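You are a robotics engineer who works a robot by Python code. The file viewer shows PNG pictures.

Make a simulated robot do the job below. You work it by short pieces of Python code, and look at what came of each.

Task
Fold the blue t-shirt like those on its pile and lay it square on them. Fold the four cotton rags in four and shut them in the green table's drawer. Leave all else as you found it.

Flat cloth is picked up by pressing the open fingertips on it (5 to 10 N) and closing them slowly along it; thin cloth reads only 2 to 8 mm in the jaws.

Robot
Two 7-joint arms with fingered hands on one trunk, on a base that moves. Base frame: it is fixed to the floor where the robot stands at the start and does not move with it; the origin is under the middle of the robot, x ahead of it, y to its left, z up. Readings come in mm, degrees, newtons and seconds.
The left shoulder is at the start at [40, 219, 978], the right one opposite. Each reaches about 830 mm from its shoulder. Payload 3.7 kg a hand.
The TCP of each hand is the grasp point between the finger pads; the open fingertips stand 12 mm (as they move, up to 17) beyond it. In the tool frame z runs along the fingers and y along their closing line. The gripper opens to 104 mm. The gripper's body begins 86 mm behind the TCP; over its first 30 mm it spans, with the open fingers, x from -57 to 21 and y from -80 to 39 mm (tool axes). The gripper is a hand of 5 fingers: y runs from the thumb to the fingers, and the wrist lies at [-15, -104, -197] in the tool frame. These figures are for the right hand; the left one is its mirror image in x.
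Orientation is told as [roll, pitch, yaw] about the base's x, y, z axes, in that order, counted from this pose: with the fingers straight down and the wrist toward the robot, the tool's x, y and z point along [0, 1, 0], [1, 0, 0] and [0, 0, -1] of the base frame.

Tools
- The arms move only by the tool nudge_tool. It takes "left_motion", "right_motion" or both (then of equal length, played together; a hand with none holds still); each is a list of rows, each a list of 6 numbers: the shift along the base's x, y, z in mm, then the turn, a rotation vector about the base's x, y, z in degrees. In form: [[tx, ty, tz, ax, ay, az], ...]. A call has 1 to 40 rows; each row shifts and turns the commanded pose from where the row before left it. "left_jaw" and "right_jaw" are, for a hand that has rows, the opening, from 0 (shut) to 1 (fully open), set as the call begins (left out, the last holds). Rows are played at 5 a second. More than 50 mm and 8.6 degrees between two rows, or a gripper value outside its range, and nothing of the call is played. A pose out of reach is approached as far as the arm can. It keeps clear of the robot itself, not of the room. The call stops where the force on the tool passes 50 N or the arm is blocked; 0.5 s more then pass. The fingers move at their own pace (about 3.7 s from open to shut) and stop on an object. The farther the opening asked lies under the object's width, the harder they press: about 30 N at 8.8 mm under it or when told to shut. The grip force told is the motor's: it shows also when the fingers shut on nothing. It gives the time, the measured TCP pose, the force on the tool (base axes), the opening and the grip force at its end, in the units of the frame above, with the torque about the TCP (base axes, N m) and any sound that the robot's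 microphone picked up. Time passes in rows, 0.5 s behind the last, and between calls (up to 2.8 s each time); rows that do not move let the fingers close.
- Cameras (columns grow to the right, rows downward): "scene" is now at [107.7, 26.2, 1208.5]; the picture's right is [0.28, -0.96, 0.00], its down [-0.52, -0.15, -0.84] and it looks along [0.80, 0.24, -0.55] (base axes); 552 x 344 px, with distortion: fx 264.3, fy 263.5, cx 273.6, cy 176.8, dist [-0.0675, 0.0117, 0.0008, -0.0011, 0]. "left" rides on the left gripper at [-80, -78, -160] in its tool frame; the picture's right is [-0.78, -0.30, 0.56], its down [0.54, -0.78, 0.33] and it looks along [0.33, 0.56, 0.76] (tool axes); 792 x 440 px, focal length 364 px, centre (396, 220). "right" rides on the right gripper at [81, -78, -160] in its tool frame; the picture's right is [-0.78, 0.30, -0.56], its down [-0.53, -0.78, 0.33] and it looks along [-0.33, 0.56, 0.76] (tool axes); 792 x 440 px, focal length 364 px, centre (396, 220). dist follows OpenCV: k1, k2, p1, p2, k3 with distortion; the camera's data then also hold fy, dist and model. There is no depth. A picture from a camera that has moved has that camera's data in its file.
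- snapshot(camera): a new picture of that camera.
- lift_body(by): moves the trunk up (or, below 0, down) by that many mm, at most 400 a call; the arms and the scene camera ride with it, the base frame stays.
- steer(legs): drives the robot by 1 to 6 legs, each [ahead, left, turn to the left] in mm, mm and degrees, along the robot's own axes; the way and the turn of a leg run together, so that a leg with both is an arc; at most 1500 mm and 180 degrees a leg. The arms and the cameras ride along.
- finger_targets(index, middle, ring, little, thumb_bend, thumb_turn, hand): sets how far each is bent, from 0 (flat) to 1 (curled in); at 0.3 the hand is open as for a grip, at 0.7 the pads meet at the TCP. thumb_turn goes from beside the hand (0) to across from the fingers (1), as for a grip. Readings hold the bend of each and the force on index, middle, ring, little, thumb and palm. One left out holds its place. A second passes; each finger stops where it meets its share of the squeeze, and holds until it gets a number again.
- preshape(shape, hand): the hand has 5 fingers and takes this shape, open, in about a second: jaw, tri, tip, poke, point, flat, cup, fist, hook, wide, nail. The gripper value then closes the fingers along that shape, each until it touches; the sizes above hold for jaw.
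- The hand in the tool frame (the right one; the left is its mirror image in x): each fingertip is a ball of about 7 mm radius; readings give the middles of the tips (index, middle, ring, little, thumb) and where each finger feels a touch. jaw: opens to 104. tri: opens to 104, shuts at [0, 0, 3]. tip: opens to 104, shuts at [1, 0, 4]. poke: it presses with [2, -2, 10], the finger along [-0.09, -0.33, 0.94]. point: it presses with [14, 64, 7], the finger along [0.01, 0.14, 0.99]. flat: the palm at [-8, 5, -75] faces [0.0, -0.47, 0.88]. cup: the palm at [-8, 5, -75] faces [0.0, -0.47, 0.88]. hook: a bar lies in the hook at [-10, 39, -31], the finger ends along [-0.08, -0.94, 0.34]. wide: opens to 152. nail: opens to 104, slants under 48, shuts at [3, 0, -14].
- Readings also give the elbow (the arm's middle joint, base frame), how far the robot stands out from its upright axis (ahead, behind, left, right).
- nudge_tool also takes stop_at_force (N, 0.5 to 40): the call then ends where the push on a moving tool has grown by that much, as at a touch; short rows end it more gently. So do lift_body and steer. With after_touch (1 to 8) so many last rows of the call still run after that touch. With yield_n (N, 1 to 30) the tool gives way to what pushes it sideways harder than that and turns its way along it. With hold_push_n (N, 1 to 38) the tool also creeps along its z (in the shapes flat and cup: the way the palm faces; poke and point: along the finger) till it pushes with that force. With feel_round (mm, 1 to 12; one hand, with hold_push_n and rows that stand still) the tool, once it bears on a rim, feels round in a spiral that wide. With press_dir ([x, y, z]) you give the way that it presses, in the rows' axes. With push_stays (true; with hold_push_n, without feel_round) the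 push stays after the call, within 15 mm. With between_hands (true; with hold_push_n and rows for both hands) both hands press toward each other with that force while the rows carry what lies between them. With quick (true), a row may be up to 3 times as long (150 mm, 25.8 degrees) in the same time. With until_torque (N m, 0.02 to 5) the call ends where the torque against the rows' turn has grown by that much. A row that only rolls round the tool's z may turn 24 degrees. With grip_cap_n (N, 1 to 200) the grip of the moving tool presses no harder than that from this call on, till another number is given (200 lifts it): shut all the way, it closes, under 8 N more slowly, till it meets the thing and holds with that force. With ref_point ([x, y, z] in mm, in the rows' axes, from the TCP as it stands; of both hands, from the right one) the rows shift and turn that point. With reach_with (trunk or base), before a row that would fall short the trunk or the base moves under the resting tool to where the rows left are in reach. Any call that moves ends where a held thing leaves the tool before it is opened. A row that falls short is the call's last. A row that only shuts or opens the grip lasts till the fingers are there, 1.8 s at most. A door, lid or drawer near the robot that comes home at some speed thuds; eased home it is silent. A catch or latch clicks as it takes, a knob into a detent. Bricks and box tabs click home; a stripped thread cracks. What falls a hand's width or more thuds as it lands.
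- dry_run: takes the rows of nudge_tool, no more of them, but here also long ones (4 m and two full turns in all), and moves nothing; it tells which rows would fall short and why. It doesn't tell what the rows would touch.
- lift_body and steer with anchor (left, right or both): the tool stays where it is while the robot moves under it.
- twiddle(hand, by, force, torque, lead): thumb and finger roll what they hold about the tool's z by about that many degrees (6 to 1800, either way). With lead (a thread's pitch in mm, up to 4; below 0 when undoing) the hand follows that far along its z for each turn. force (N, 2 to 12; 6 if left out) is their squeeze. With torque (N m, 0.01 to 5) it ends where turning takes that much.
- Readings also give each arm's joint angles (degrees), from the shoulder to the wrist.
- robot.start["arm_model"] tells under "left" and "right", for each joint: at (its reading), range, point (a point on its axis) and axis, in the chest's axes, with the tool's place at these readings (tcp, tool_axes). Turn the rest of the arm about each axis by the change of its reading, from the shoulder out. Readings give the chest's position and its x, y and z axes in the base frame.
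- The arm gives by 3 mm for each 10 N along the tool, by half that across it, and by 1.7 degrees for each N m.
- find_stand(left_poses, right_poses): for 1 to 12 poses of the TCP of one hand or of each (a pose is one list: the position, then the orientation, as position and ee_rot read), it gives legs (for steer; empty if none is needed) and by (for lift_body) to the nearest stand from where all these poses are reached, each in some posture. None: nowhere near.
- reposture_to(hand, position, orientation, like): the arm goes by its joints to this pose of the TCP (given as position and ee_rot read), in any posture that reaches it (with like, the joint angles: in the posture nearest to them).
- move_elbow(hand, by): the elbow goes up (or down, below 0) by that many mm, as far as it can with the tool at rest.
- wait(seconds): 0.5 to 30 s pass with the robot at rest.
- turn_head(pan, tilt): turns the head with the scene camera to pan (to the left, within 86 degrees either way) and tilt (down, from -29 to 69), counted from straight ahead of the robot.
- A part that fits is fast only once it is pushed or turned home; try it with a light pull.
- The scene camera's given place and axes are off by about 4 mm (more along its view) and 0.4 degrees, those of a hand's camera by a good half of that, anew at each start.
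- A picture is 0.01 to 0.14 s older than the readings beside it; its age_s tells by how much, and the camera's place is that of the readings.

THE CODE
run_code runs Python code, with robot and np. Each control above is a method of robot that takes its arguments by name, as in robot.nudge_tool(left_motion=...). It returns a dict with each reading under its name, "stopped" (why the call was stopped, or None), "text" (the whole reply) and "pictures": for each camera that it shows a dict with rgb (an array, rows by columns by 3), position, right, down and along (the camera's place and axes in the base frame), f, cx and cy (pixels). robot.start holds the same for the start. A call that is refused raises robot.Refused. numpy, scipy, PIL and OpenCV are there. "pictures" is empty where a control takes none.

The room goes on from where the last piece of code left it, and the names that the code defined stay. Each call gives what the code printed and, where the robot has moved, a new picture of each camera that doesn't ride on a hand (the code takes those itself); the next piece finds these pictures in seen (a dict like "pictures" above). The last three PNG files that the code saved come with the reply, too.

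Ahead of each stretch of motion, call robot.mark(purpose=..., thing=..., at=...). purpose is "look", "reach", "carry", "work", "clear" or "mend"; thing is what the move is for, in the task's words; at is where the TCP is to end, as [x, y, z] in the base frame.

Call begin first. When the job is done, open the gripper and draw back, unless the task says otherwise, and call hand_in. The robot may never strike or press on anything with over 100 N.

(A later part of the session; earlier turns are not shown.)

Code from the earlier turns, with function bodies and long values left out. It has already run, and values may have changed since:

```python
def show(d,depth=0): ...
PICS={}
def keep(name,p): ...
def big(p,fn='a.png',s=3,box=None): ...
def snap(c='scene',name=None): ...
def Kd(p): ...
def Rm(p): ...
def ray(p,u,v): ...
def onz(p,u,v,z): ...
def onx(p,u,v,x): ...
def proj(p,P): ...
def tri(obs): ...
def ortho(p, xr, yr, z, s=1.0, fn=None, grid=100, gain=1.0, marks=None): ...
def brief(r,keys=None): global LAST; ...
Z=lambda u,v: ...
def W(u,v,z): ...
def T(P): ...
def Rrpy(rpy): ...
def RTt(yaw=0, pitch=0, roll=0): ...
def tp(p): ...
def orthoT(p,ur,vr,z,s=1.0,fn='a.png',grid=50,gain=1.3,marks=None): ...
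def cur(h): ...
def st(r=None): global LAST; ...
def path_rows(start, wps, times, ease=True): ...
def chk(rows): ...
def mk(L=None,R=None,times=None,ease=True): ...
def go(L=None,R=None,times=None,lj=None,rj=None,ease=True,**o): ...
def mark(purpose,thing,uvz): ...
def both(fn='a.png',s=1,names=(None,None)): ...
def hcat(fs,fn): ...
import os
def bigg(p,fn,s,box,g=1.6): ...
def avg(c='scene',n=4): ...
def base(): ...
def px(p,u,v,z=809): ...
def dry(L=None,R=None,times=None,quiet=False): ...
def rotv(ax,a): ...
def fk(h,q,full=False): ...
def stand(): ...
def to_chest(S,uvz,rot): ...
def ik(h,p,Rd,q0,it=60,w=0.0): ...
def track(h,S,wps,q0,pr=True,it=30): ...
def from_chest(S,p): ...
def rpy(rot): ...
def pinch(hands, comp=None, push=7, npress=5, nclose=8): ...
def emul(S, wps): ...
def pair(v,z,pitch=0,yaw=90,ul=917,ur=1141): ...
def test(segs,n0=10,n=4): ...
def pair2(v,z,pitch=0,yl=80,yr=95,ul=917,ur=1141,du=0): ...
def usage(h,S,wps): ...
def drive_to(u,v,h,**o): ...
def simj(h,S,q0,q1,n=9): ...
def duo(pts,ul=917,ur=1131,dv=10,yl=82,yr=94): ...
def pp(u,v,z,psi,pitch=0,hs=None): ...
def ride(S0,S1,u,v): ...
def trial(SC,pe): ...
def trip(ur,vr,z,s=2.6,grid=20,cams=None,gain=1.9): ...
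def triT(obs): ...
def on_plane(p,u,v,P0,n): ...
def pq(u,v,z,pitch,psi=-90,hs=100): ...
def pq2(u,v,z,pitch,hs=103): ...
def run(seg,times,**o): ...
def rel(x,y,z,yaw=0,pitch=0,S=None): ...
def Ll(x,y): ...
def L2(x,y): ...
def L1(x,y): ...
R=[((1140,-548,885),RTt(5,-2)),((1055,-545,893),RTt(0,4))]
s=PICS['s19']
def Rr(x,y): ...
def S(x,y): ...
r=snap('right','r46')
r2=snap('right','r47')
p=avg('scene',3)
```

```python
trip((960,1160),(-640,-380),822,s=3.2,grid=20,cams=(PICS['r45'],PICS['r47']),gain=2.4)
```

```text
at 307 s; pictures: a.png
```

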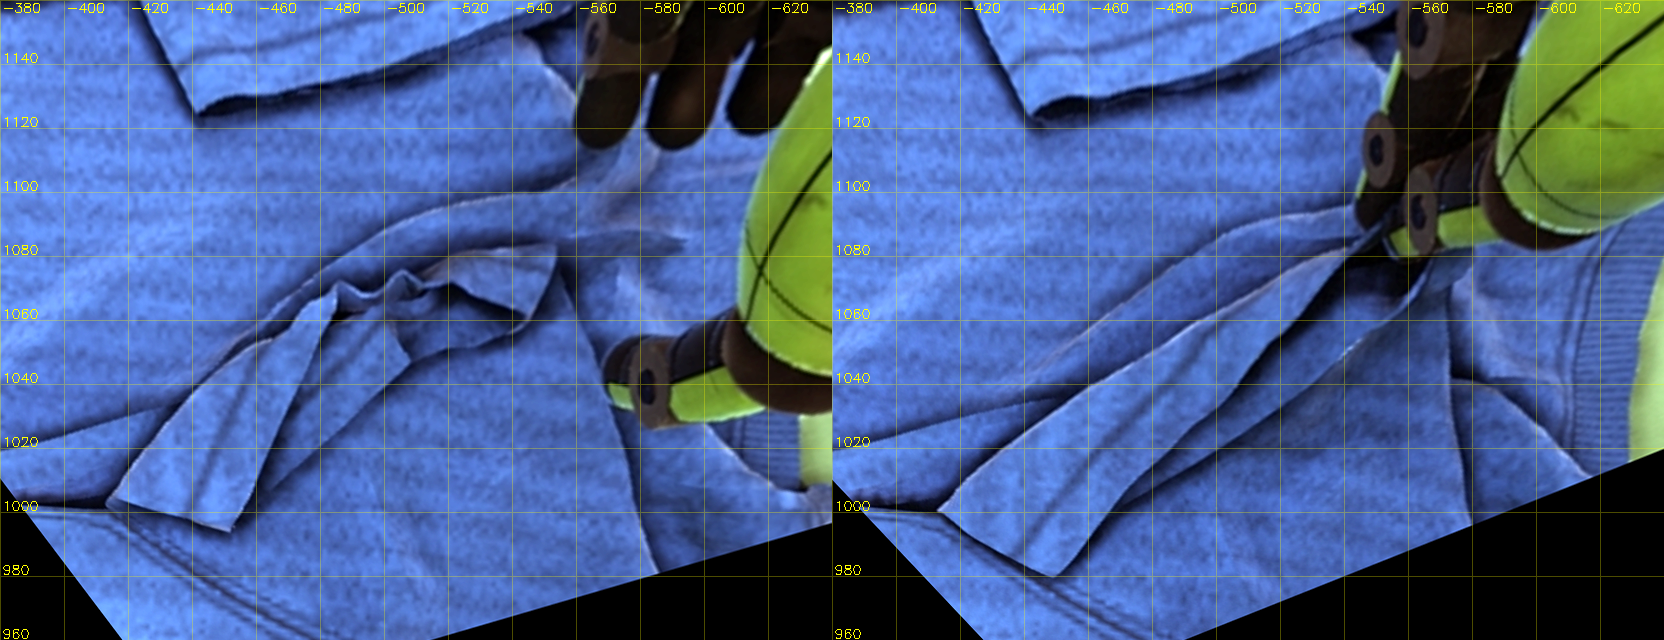

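```python
R=[((1000,-530,955),RTt(6,10)),((922,-514,1010),RTt(8,20))]
d=dry(None,R,[4,9])
if 'every row is in reach' in d['text']:
    mark('work','blue t-shirt: fold the near side in',(922,-514,1010))
    go(None,R,[4,9])
    r=snap('right','r48'); bigg(r,'b.png',2,(0,0,792,440),2.2)
    p=avg('scene',3); PICS['s20']=p; orthoT(p,(820,1320),(-760,60),812,1.7,'a.png',grid=50,gain=1.7)
```

```text
{'right_motion': (26.6, 2.5)} every row is in reach
t=311.4 stopped=None base(u,v,h)=[ 618. -404.],1.3 chestz=1196.9
  left: [1171.9  -75.   861.9] rot [-0.2 -6.2 -0.3] F [0.1, -0.1, -0.3] w 5.2 g 0.0 ff [0.1, 0.0, 0.0, 0.0, 0.0, 0.0] elbow [ 792.   80. 1098.]
  right: [ 922.  -514.4 1010.2] rot [-0.  19.8  7.8] F [0.3, -0.5, 0.5] w 0.0 g 30.3 ff [0.0, 0.1, 0.1, 0.1, 0.0, 0.0] elbow [ 905. -828. 1236.]
  >> right joints allow a turn about the tool's z of: [130.0, -240.0]
at 312 s; pictures: scene, b.png, a.png
```

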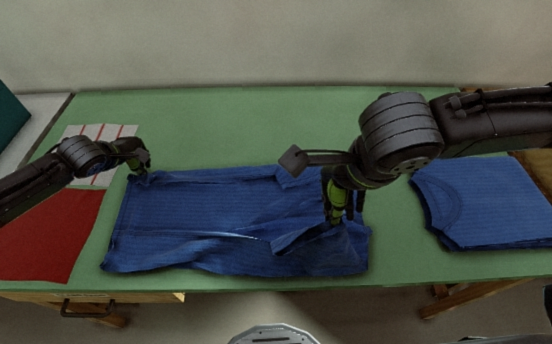

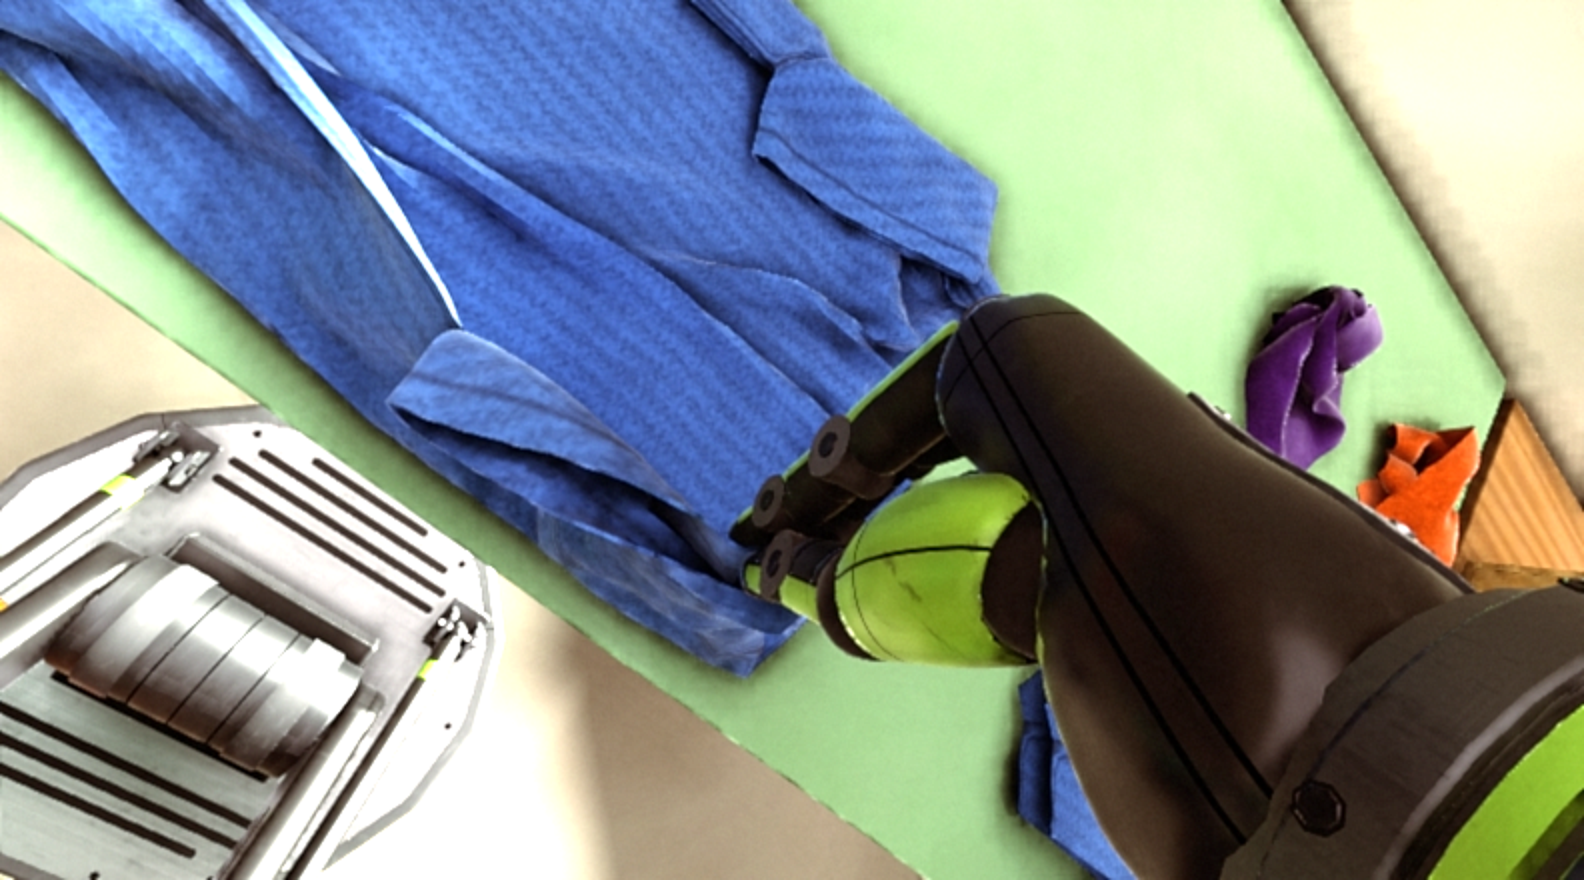

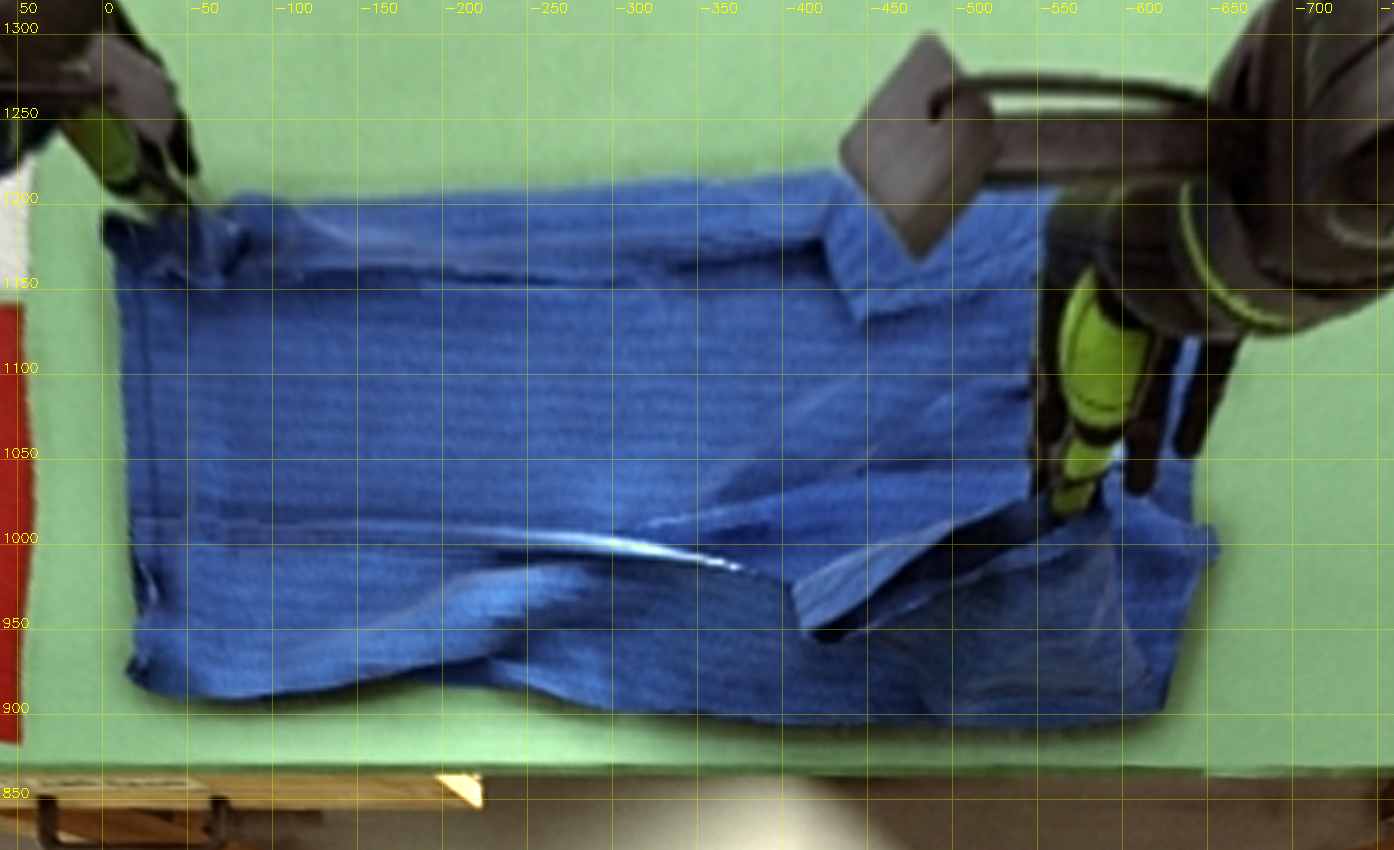

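```python
go(None,[((932,-508,1043),RTt(8,20))],[3])
r=snap('right','r49'); bigg(r,'b.png',2,(0,0,792,440),2.2)
p=avg('scene',3); PICS['s21']=p
trip((850,1120),(-680,-300),812,s=2.2,grid=20,cams=(p,r),gain=2.4)
```

```text
t=316.8 stopped=None base(u,v,h)=[ 618. -404.],1.3 chestz=1197.0
  left: [1171.8  -74.9  861.9] rot [-0.2 -6.2 -0.3] F [0.1, -0.4, -0.4] w 5.2 g 0.2 ff [0.0, 0.1, 0.0, 0.0, 0.0, 0.1] elbow [ 792.   80. 1099.]
  right: [ 932.2 -508.3 1042.6] rot [ 0.  20.3  8.3] F [0.1, -0.4, -0.2] w 0.0 g 30.3 ff [0.1, 0.0, 0.1, 0.0, 0.0, 0.0] elbow [ 905. -822. 1256.]
  >> right joints allow a turn about the tool's z of: [130.0, -240.0]
at 318 s; pictures: scene, b.png, a.png
```

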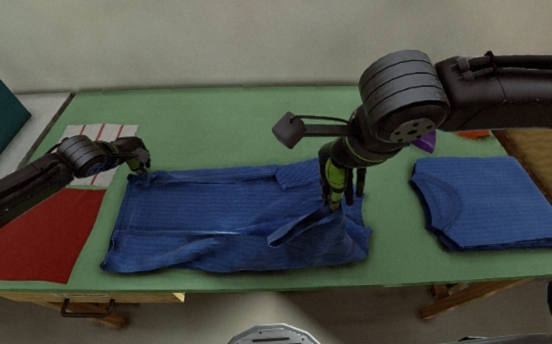

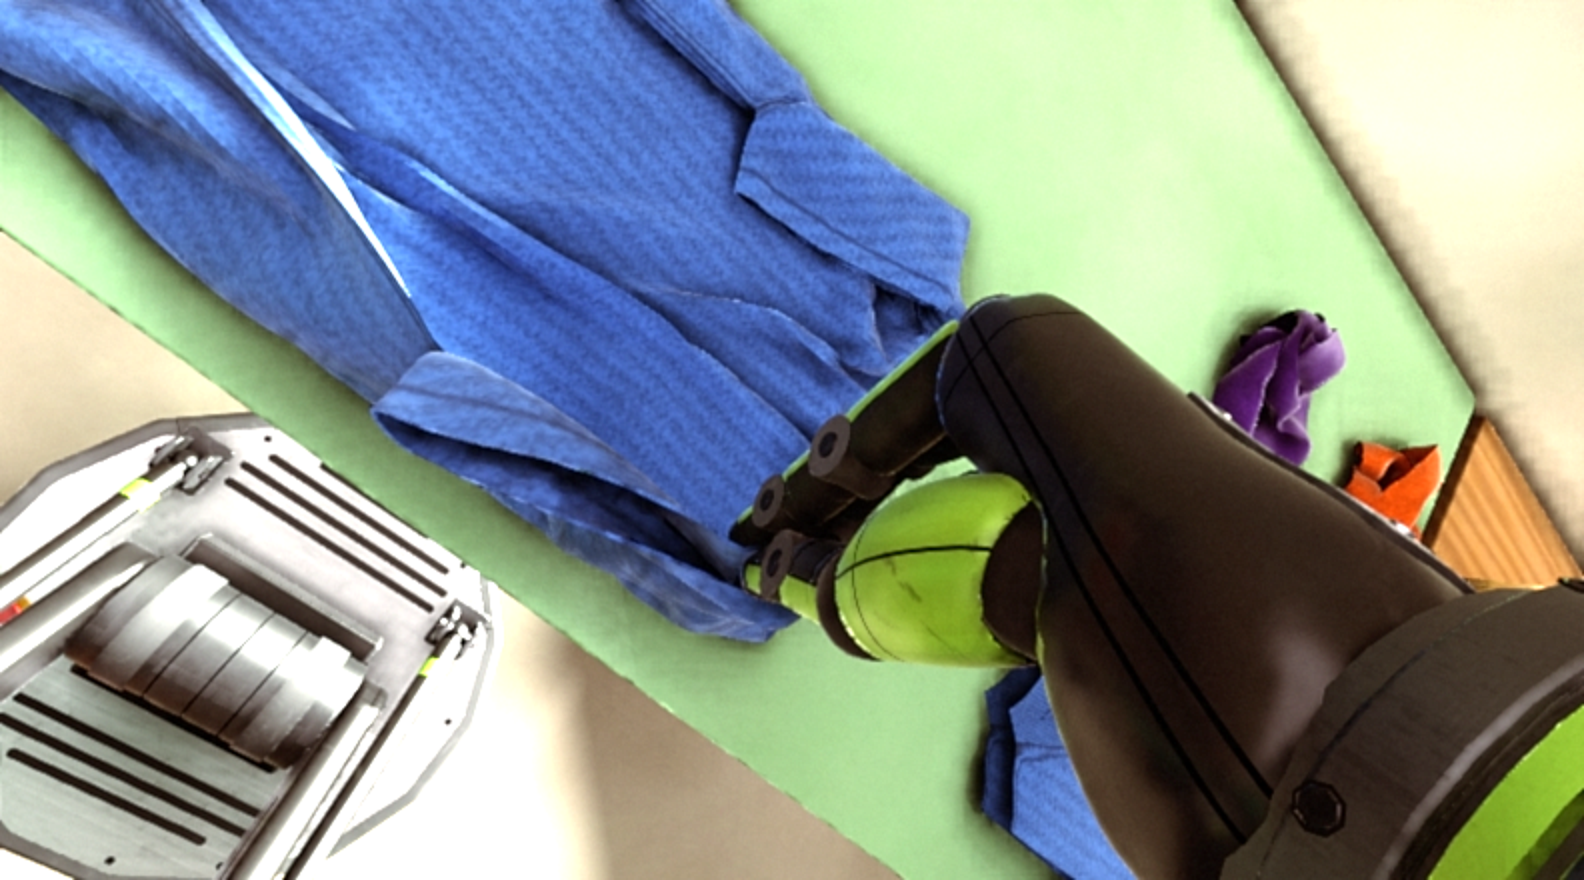

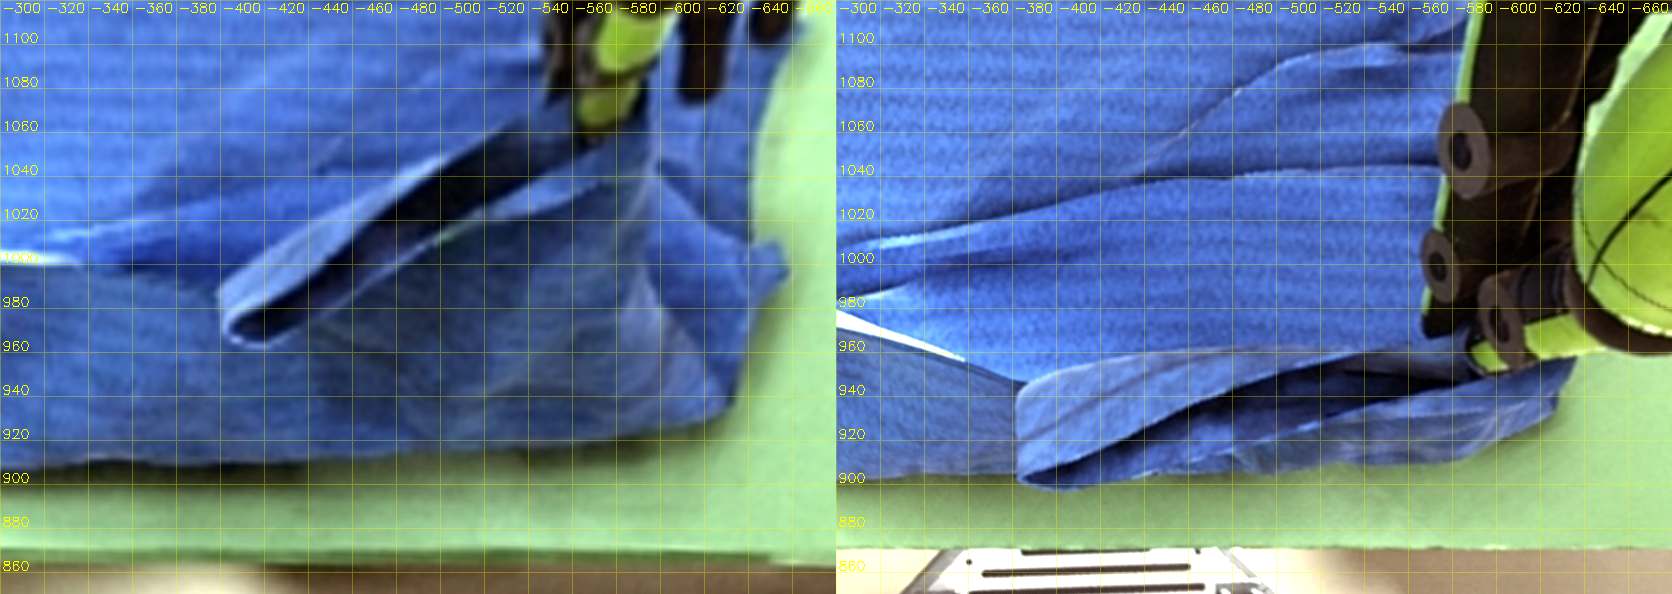

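```python
R=[((985,-505,1013),RTt(8,18)),((1035,-500,984),RTt(8,16)),((1075,-496,953),RTt(8,14)),((1108,-493,905),RTt(8,12)),((1135,-490,853),RTt(8,10)),((1124,-490,837),RTt(8,10))]
t=[3,5,7,9,12,14]
d=dry(None,R,t); assert 'every row is in reach' in d['text']
mark('work','blue t-shirt: fold the near side in',(1124,-490,837))
go(None,R,t)
mark('reach','blue t-shirt: far cuff',(1165,-570,885))
go(None,[((1124,-490,838),RTt(8,10)),((1126,-495,872),RTt(9,8)),((1150,-560,895),RTt(14,0)),((1160,-572,890),RTt(16,0))],[4,7,11,13],rj=0.4)
r=avg('right',3); PICS['r50']=r
bigg(r,'b.png',3.2,(130,60,560,440),2.4)
p=avg('scene',3); PICS['s22']=p; orthoT(p,(820,1320),(-760,60),812,1.7,'a.png',grid=50,gain=1.7)
```

```text
{'right_motion': (29.8, 1.0)} every row is in reach
t=322.3 stopped=None base(u,v,h)=[ 618. -404.],1.3 chestz=1196.6
  left: [1171.6  -74.7  862. ] rot [-0.2 -6.2 -0.2] F [0.1, -0.2, -0.4] w 5.2 g 0.0 ff [0.1, 0.1, 0.0, 0.0, 0.0, 0.1] elbow [ 791.   80. 1098.]
  right: [1123.1 -489.3  835.7] rot [-0.2  9.7  7.7] F [0.2, -0.5, 0.3] w 0.0 g 29.9 ff [0.0, 0.0, 0.1, 0.0, 0.1, 0.0] elbow [ 939. -769. 1138.]
  >> right joints allow a turn about the tool's z of: [130.0, -130.0]
t=326.1 stopped=None base(u,v,h)=[ 618. -404.],1.3 chestz=1196.2
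  left: [1171.8  -75.1  862. ] rot [-0.2 -6.2 -0.3] F [-0.2, -0.1, -0.4] w 5.2 g 0.0 ff [0.0, 0.1, 0.1, 0.0, 0.0, 0.0] elbow [ 791.   80. 1098.]
  right: [1160.7 -571.6  890.6] rot [ 0.3  0.  16.2] F [0.1, 0.1, 0.3] w 42.8 g 0.1 ff [0.0, 0.0, 0.1, 0.0, 0.0, 0.0] elbow [ 892. -843. 1167.]
  >> right joints allow a turn about the tool's z of: [160.0, -140.0]
at 326 s; pictures: scene, b.png, a.png
```

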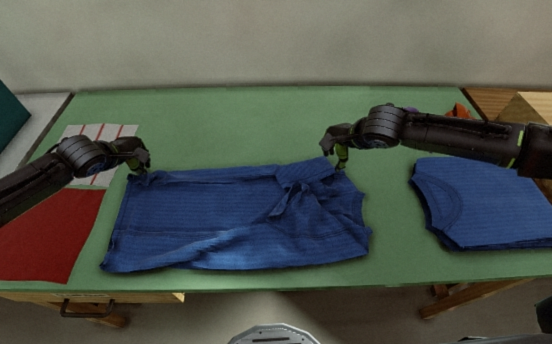

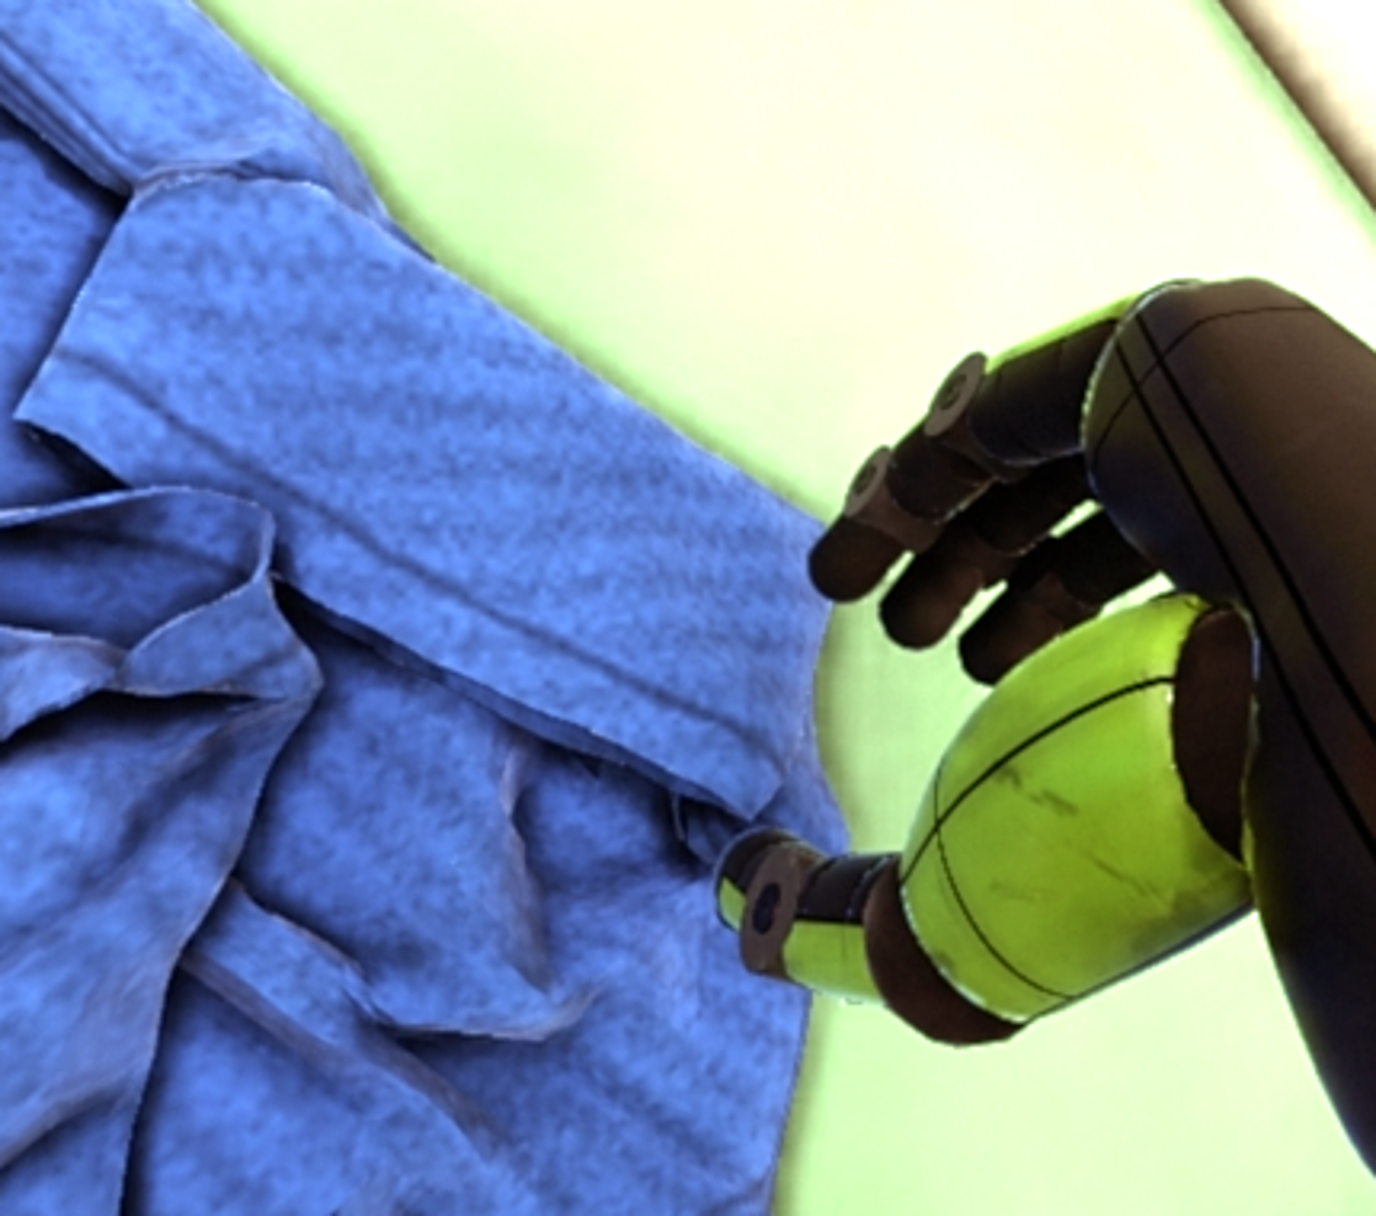

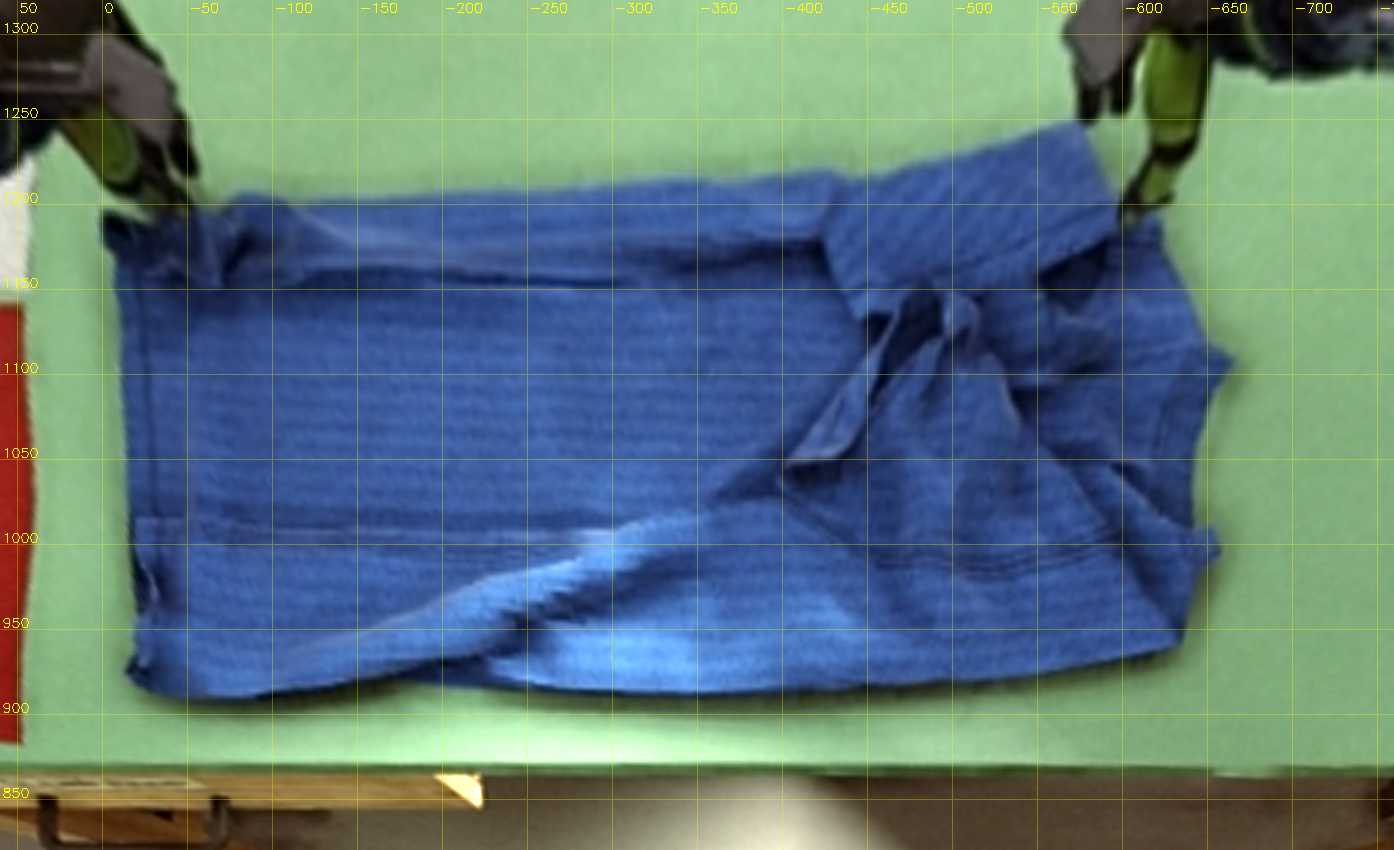

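```python
r=PICS['r50']; r4=PICS['r44']; r1=PICS['r41']
def A_(x,y): return (r,x/3.2+130-.5,y/3.2+60-.5)
def B_(x,y): return (r4,x/2.4-.5,y/2.4-.5)
def C_(x,y): return (r1,x/3.2-.5,y/3.2-.5)
for n,o in dict(corner=[A_(752,822),B_(940,935),C_(963,733)],hemline=[A_(785,765),B_(952,872),C_(976,695)],inner=[A_(675,800),B_(878,945),C_(908,745)],low=[A_(15,418),B_(186,705),C_(322,543)],armpit=[A_(132,195),B_(277,460),C_(357,355)]).items(): print(n,triT(o))
l=avg('left',3); PICS['l45']=l
bigg(l,'b.png',4,(300,180,620,440),2.4)
orthoT(l,(1090,1250),(-220,10),826,5,'a.png',grid=20,gain=2.4)
```

```text
corner (array([1164., -588.,  839.]), [array([ 1.9, -0.6]), array([ 1.2, -1.9]), array([-2.1,  1.7])])
hemline (array([1178., -587.,  837.]), [array([ 0.4, -0.4]), array([ 1. , -1.2]), array([-0.9,  1. ])])
inner (array([1156., -577.,  833.]), [array([2.6, 3.9]), array([-0.1, -3.1]), array([-2.5, -0.7])])
low (array([1126., -443.,  825.]), [array([0.5, 0.2]), array([0.6, 0.2]), array([-0.8, -0.2])])
armpit (array([1163., -425.,  840.]), [array([ 0.2, -0.7]), array([0.7, 0. ]), array([-0.4,  0.6])])
at 326 s; pictures: b.png, a.png
```

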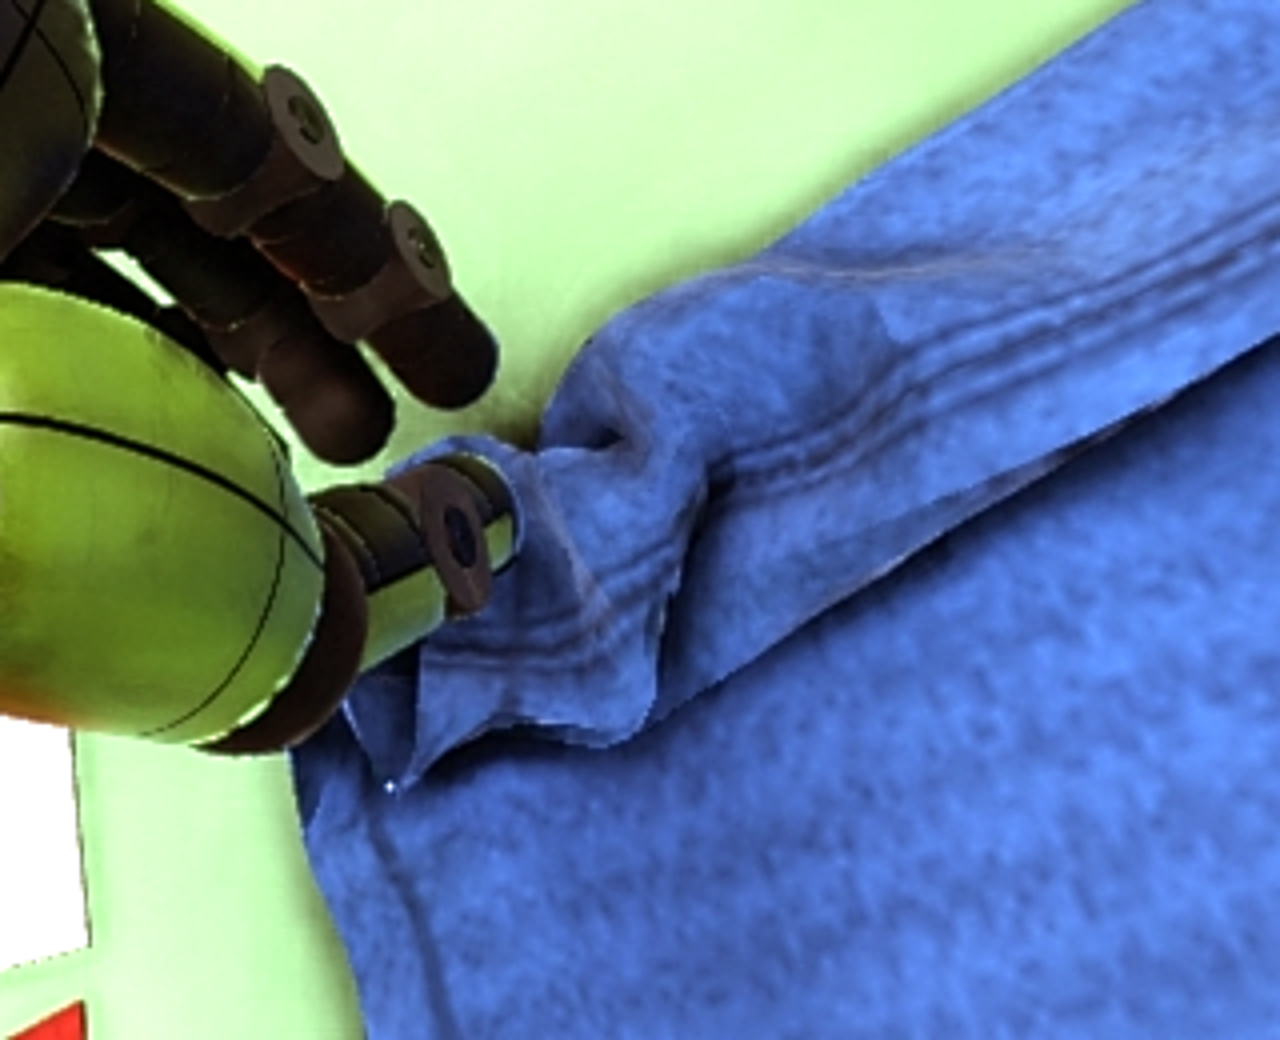

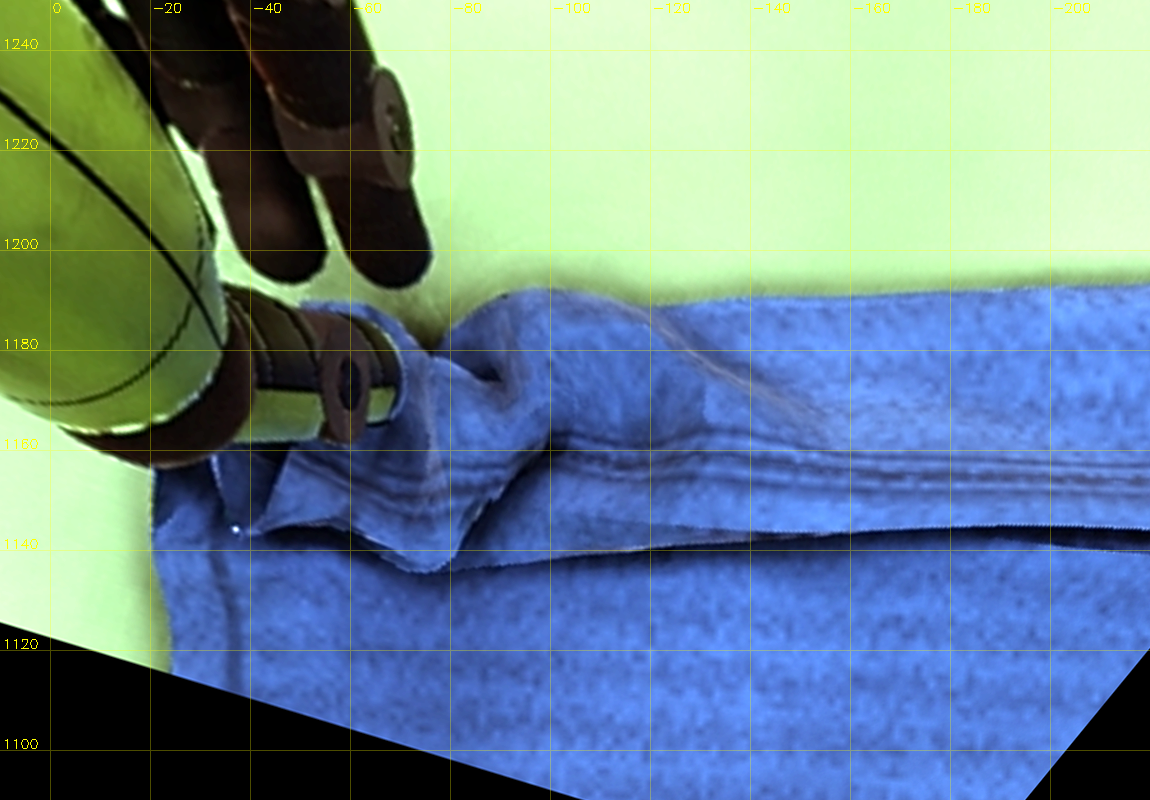

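```python
mark('reach','blue t-shirt: far cuff and far hem corner',(1145,-573,839))
L=[((1157,-64,858),RTt(0,-2)),((1155,-62,848),RTt(0,0)),((1155,-62,830),RTt(0,0))]
R=[((1148,-572,872),RTt(15,0)),((1145,-573,856),RTt(15,0)),((1145,-573,839),RTt(15,0))]
go(L,R,[3,5,8],lj=0.38,rj=0.56)
L=[((1155,-62,830),RTt(0,0)),((1155,-62,830),RTt(0,0))]
R=[((1118,-580,835),RTt(15,0)),((1118,-580,835),RTt(15,0))]
go(L,R,[10,13],lj=0,rj=0,ease=False)
r=snap('right','r51')
mark('work','blue t-shirt: fold the far side in',(1130,-565,900))
go([((1152,-48,858),RTt(0,0))],[((1128,-568,895),RTt(12,0))],[5])
l,r2=both('c.png',1,('l52','r52'))
bigg(r,'t1.png',2.6,(200,120,560,440),2.4); bigg(r2,'t2.png',2.6,(200,120,560,440),2.4); hcat(['t1.png','t2.png'],'b.png'); os.remove('t1.png'); os.remove('t2.png')
p=avg('scene',3); bigg(p,'a.png',4.8,(90,125,390,290),1.9)
```

```text
t=328.1 stopped=None base(u,v,h)=[ 618. -404.],1.3 chestz=1196.4
  left: [1155.5  -62.6  829.8] rot [ 0.1 -0.1 -0.1] F [-0.2, 0.2, -0.1] w 38.4 g 0.1 ff [0.0, 0.0, 0.0, 0.1, 0.0, 0.0] elbow [ 792.   79. 1094.]
  right: [1144.6 -573.   840. ] rot [-0.2  0.2 15. ] F [-0.1, 0.1, 0.1] w 56.8 g 0.1 ff [0.1, 0.1, 0.1, 0.1, 0.0, 0.1] elbow [ 890. -841. 1143.]
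  >> left joints allow a turn about the tool's z of: [100.0, -150.0]
  >> right joints allow a turn about the tool's z of: [150.0, -20.0]
t=331.2 stopped=None base(u,v,h)=[ 618. -404.],1.3 chestz=1196.4
  left: [1154.6  -61.1  830. ] rot [ 0.1 -0.1 -0.1] F [-0.1, 0.2, -0.4] w 0.0 g 29.8 ff [0.1, 0.1, 0.0, 0.1, 0.0, 0.0] elbow [ 791.   79. 1095.]
  right: [1118.3 -580.1  834.1] rot [ 0.3  0.1 14.9] F [-0.1, 0.2, 0.1] w 0.0 g 20.8 ff [0.0, 0.1, 0.0, 0.0, 0.0, 0.0] elbow [ 875. -854. 1139.]
  >> left joints allow a turn about the tool's z of: [100.0, -150.0]
  >> right joints allow a turn about the tool's z of: [140.0, -30.0]
t=332.8 stopped=None base(u,v,h)=[ 618. -404.],1.3 chestz=1196.5
  left: [1152.2  -48.1  858.7] rot [ 0.1 -0.1 -0.1] F [0.3, -0.1, -0.2] w 0.0 g 9.7 ff [0.1, 0.0, 0.1, 0.0, 0.0, 0.0] elbow [ 782.   88. 1109.]
  right: [1127.5 -567.8  895.7] rot [-0.2 -0.2 11.9] F [-0.3, 0.2, 0.1] w 0.0 g 3.1 ff [0.0, 0.0, 0.0, 0.1, 0.0, 0.0] elbow [ 884. -851. 1166.]
  >> left joints allow a turn about the tool's z of: [100.0, -150.0]
  >> right joints allow a turn about the tool's z of: [130.0, -200.0]
at 335 s; pictures: scene, c.png, b.png, a.png
```

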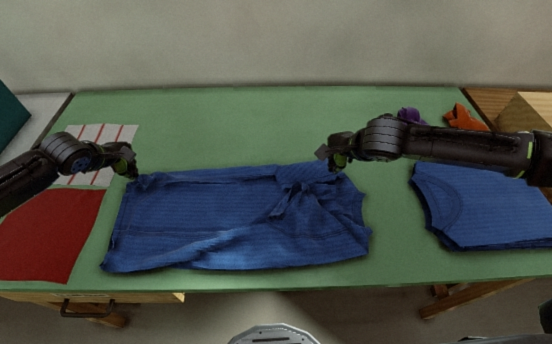

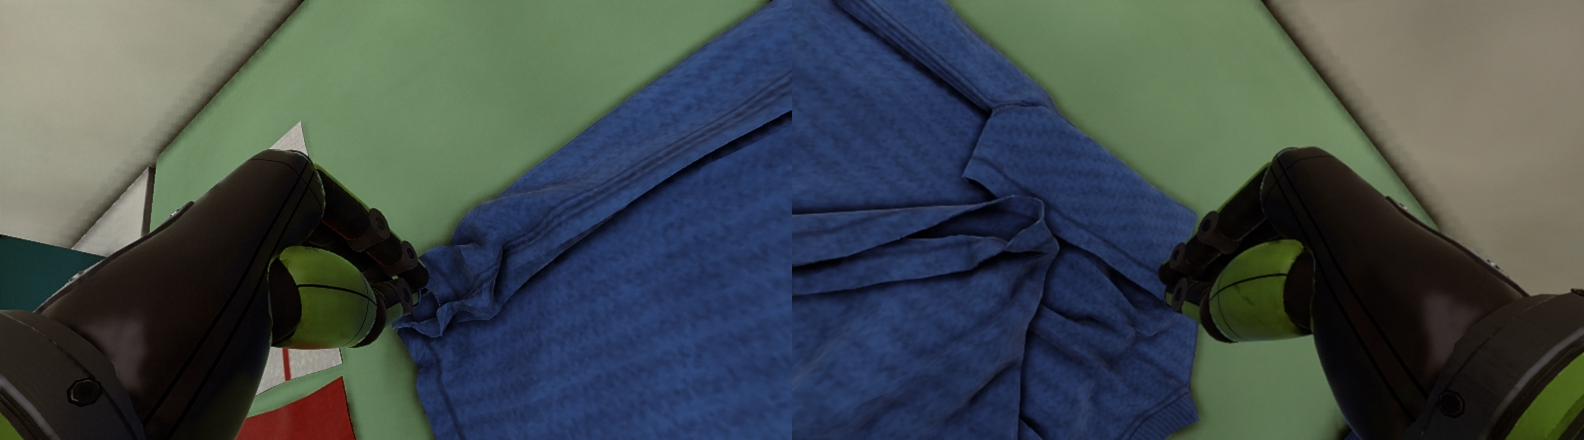

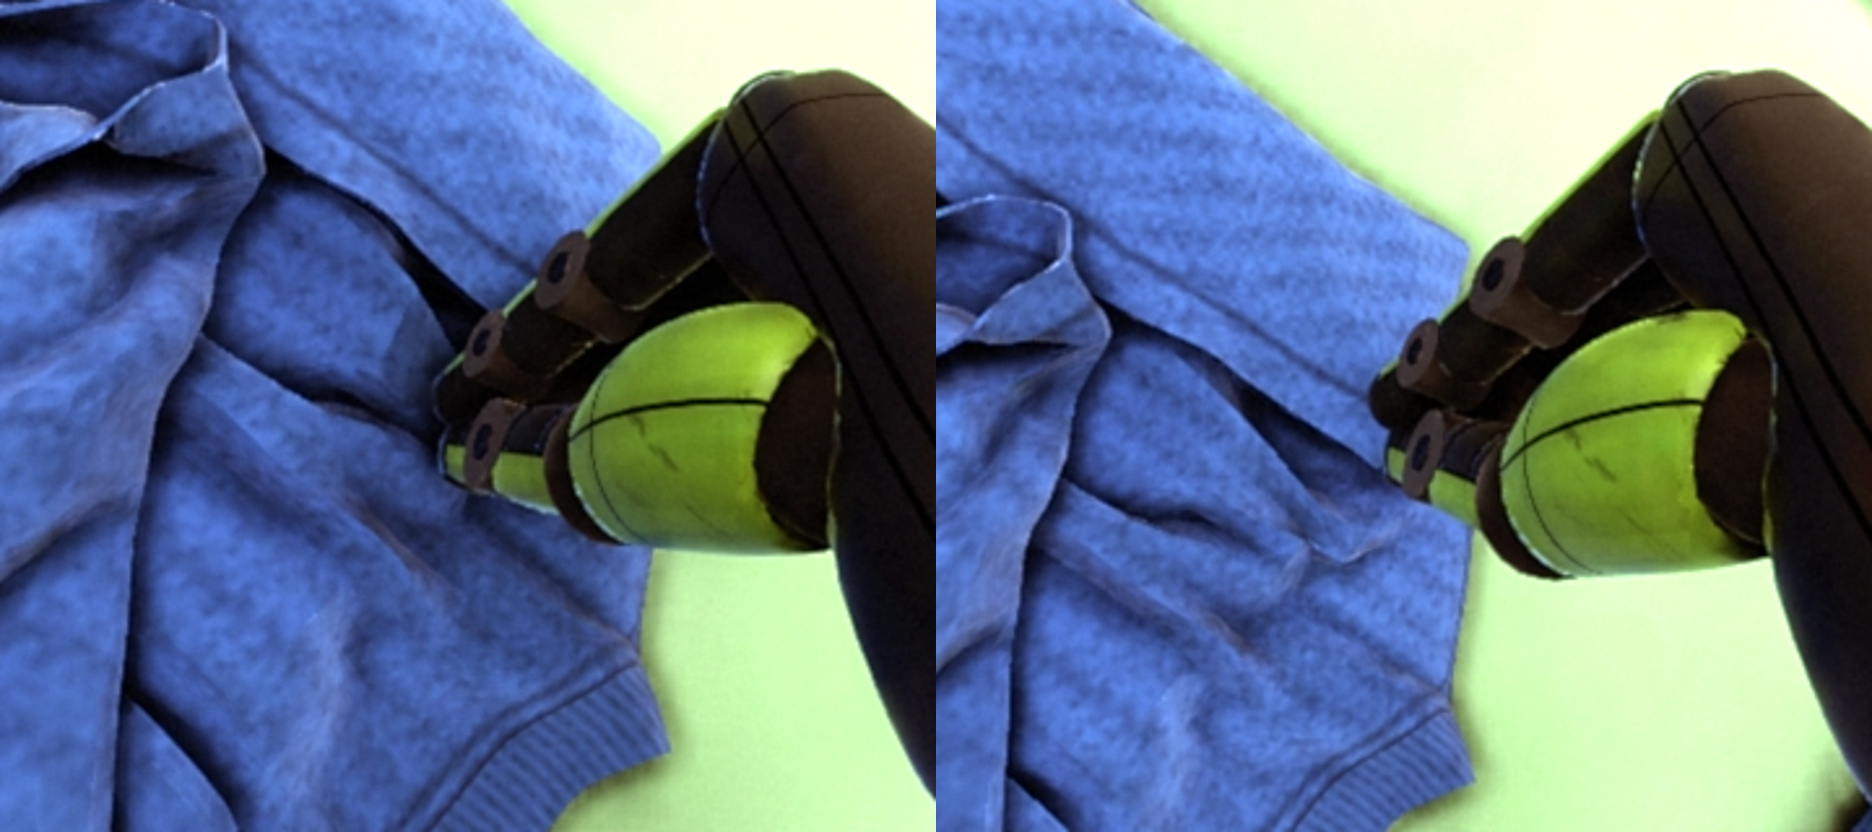

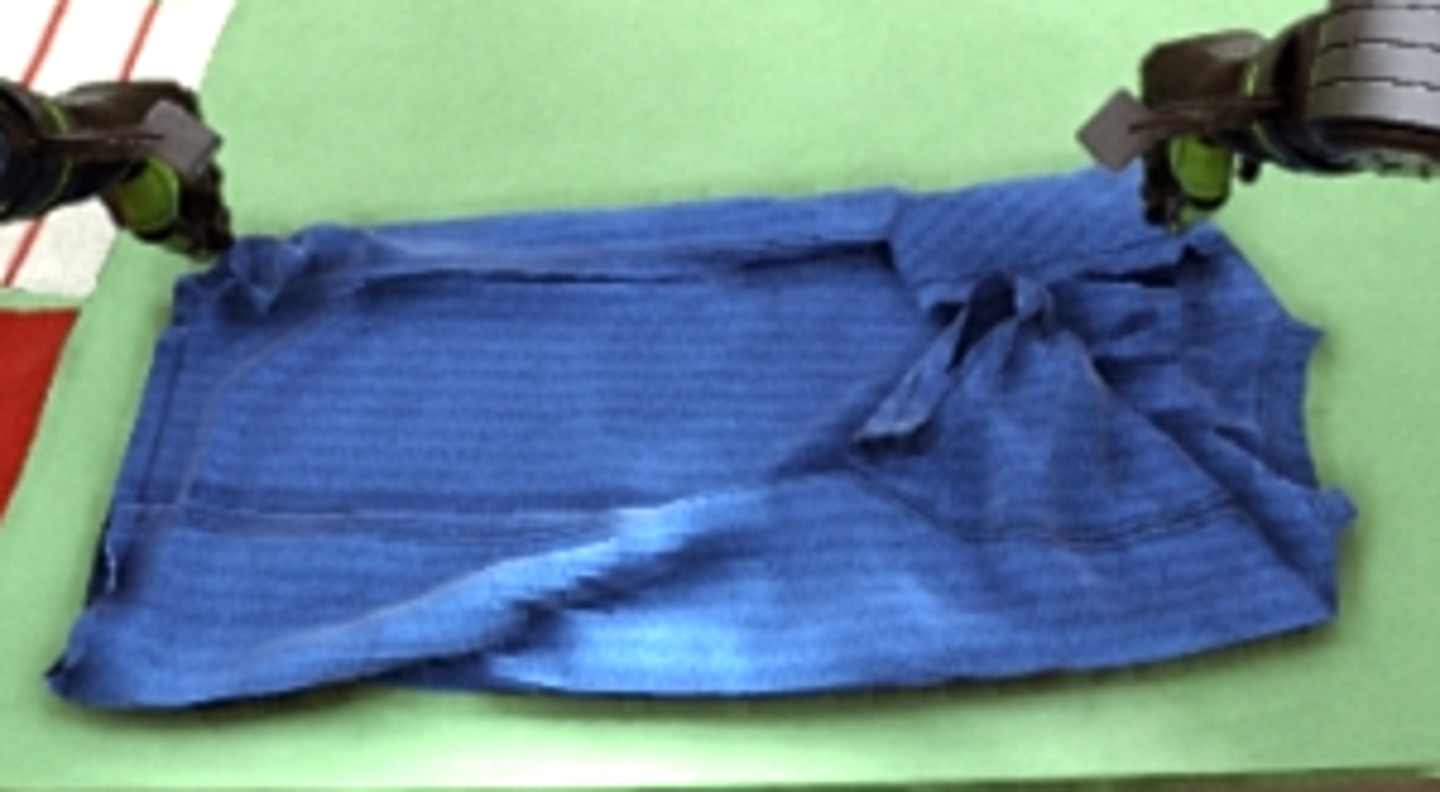

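```python
l=avg('left',3); r=avg('right',3); p=avg('scene',5); PICS['l52']=l; PICS['r52']=r; PICS['s23']=p
bigg(l,'b.png',5,(320,170,560,400),2.6)
trip((1060,1280),(-660,-400),830,s=3,grid=20,cams=(p,r),gain=2.4)
print({k:v for k,v in LAST.items() if 'finger' in k})
```

```text
{'left_finger forces': [0.1, 0.0, 0.1, 0.0, 0.0, 0.0], 'left_fingertips': [[-6.9, 5.5, 4.8], [10.7, 2.7, 4.4], [27.5, 3.8, 0.3], [43.0, 5.2, -13.5], [1.1, -1.3, 2.1]], 'right_finger forces': [0.0, 0.0, 0.0, 0.1, 0.0, 0.0], 'right_fingertips': [[5.9, 3.9, 3.4], [-11.1, 3.2, 3.8], [-27.0, 3.9, 0.2], [-42.5, 4.7, -12.2], [-2.4, -3.2, 2.8]]}
at 335 s; pictures: b.png, a.png
```

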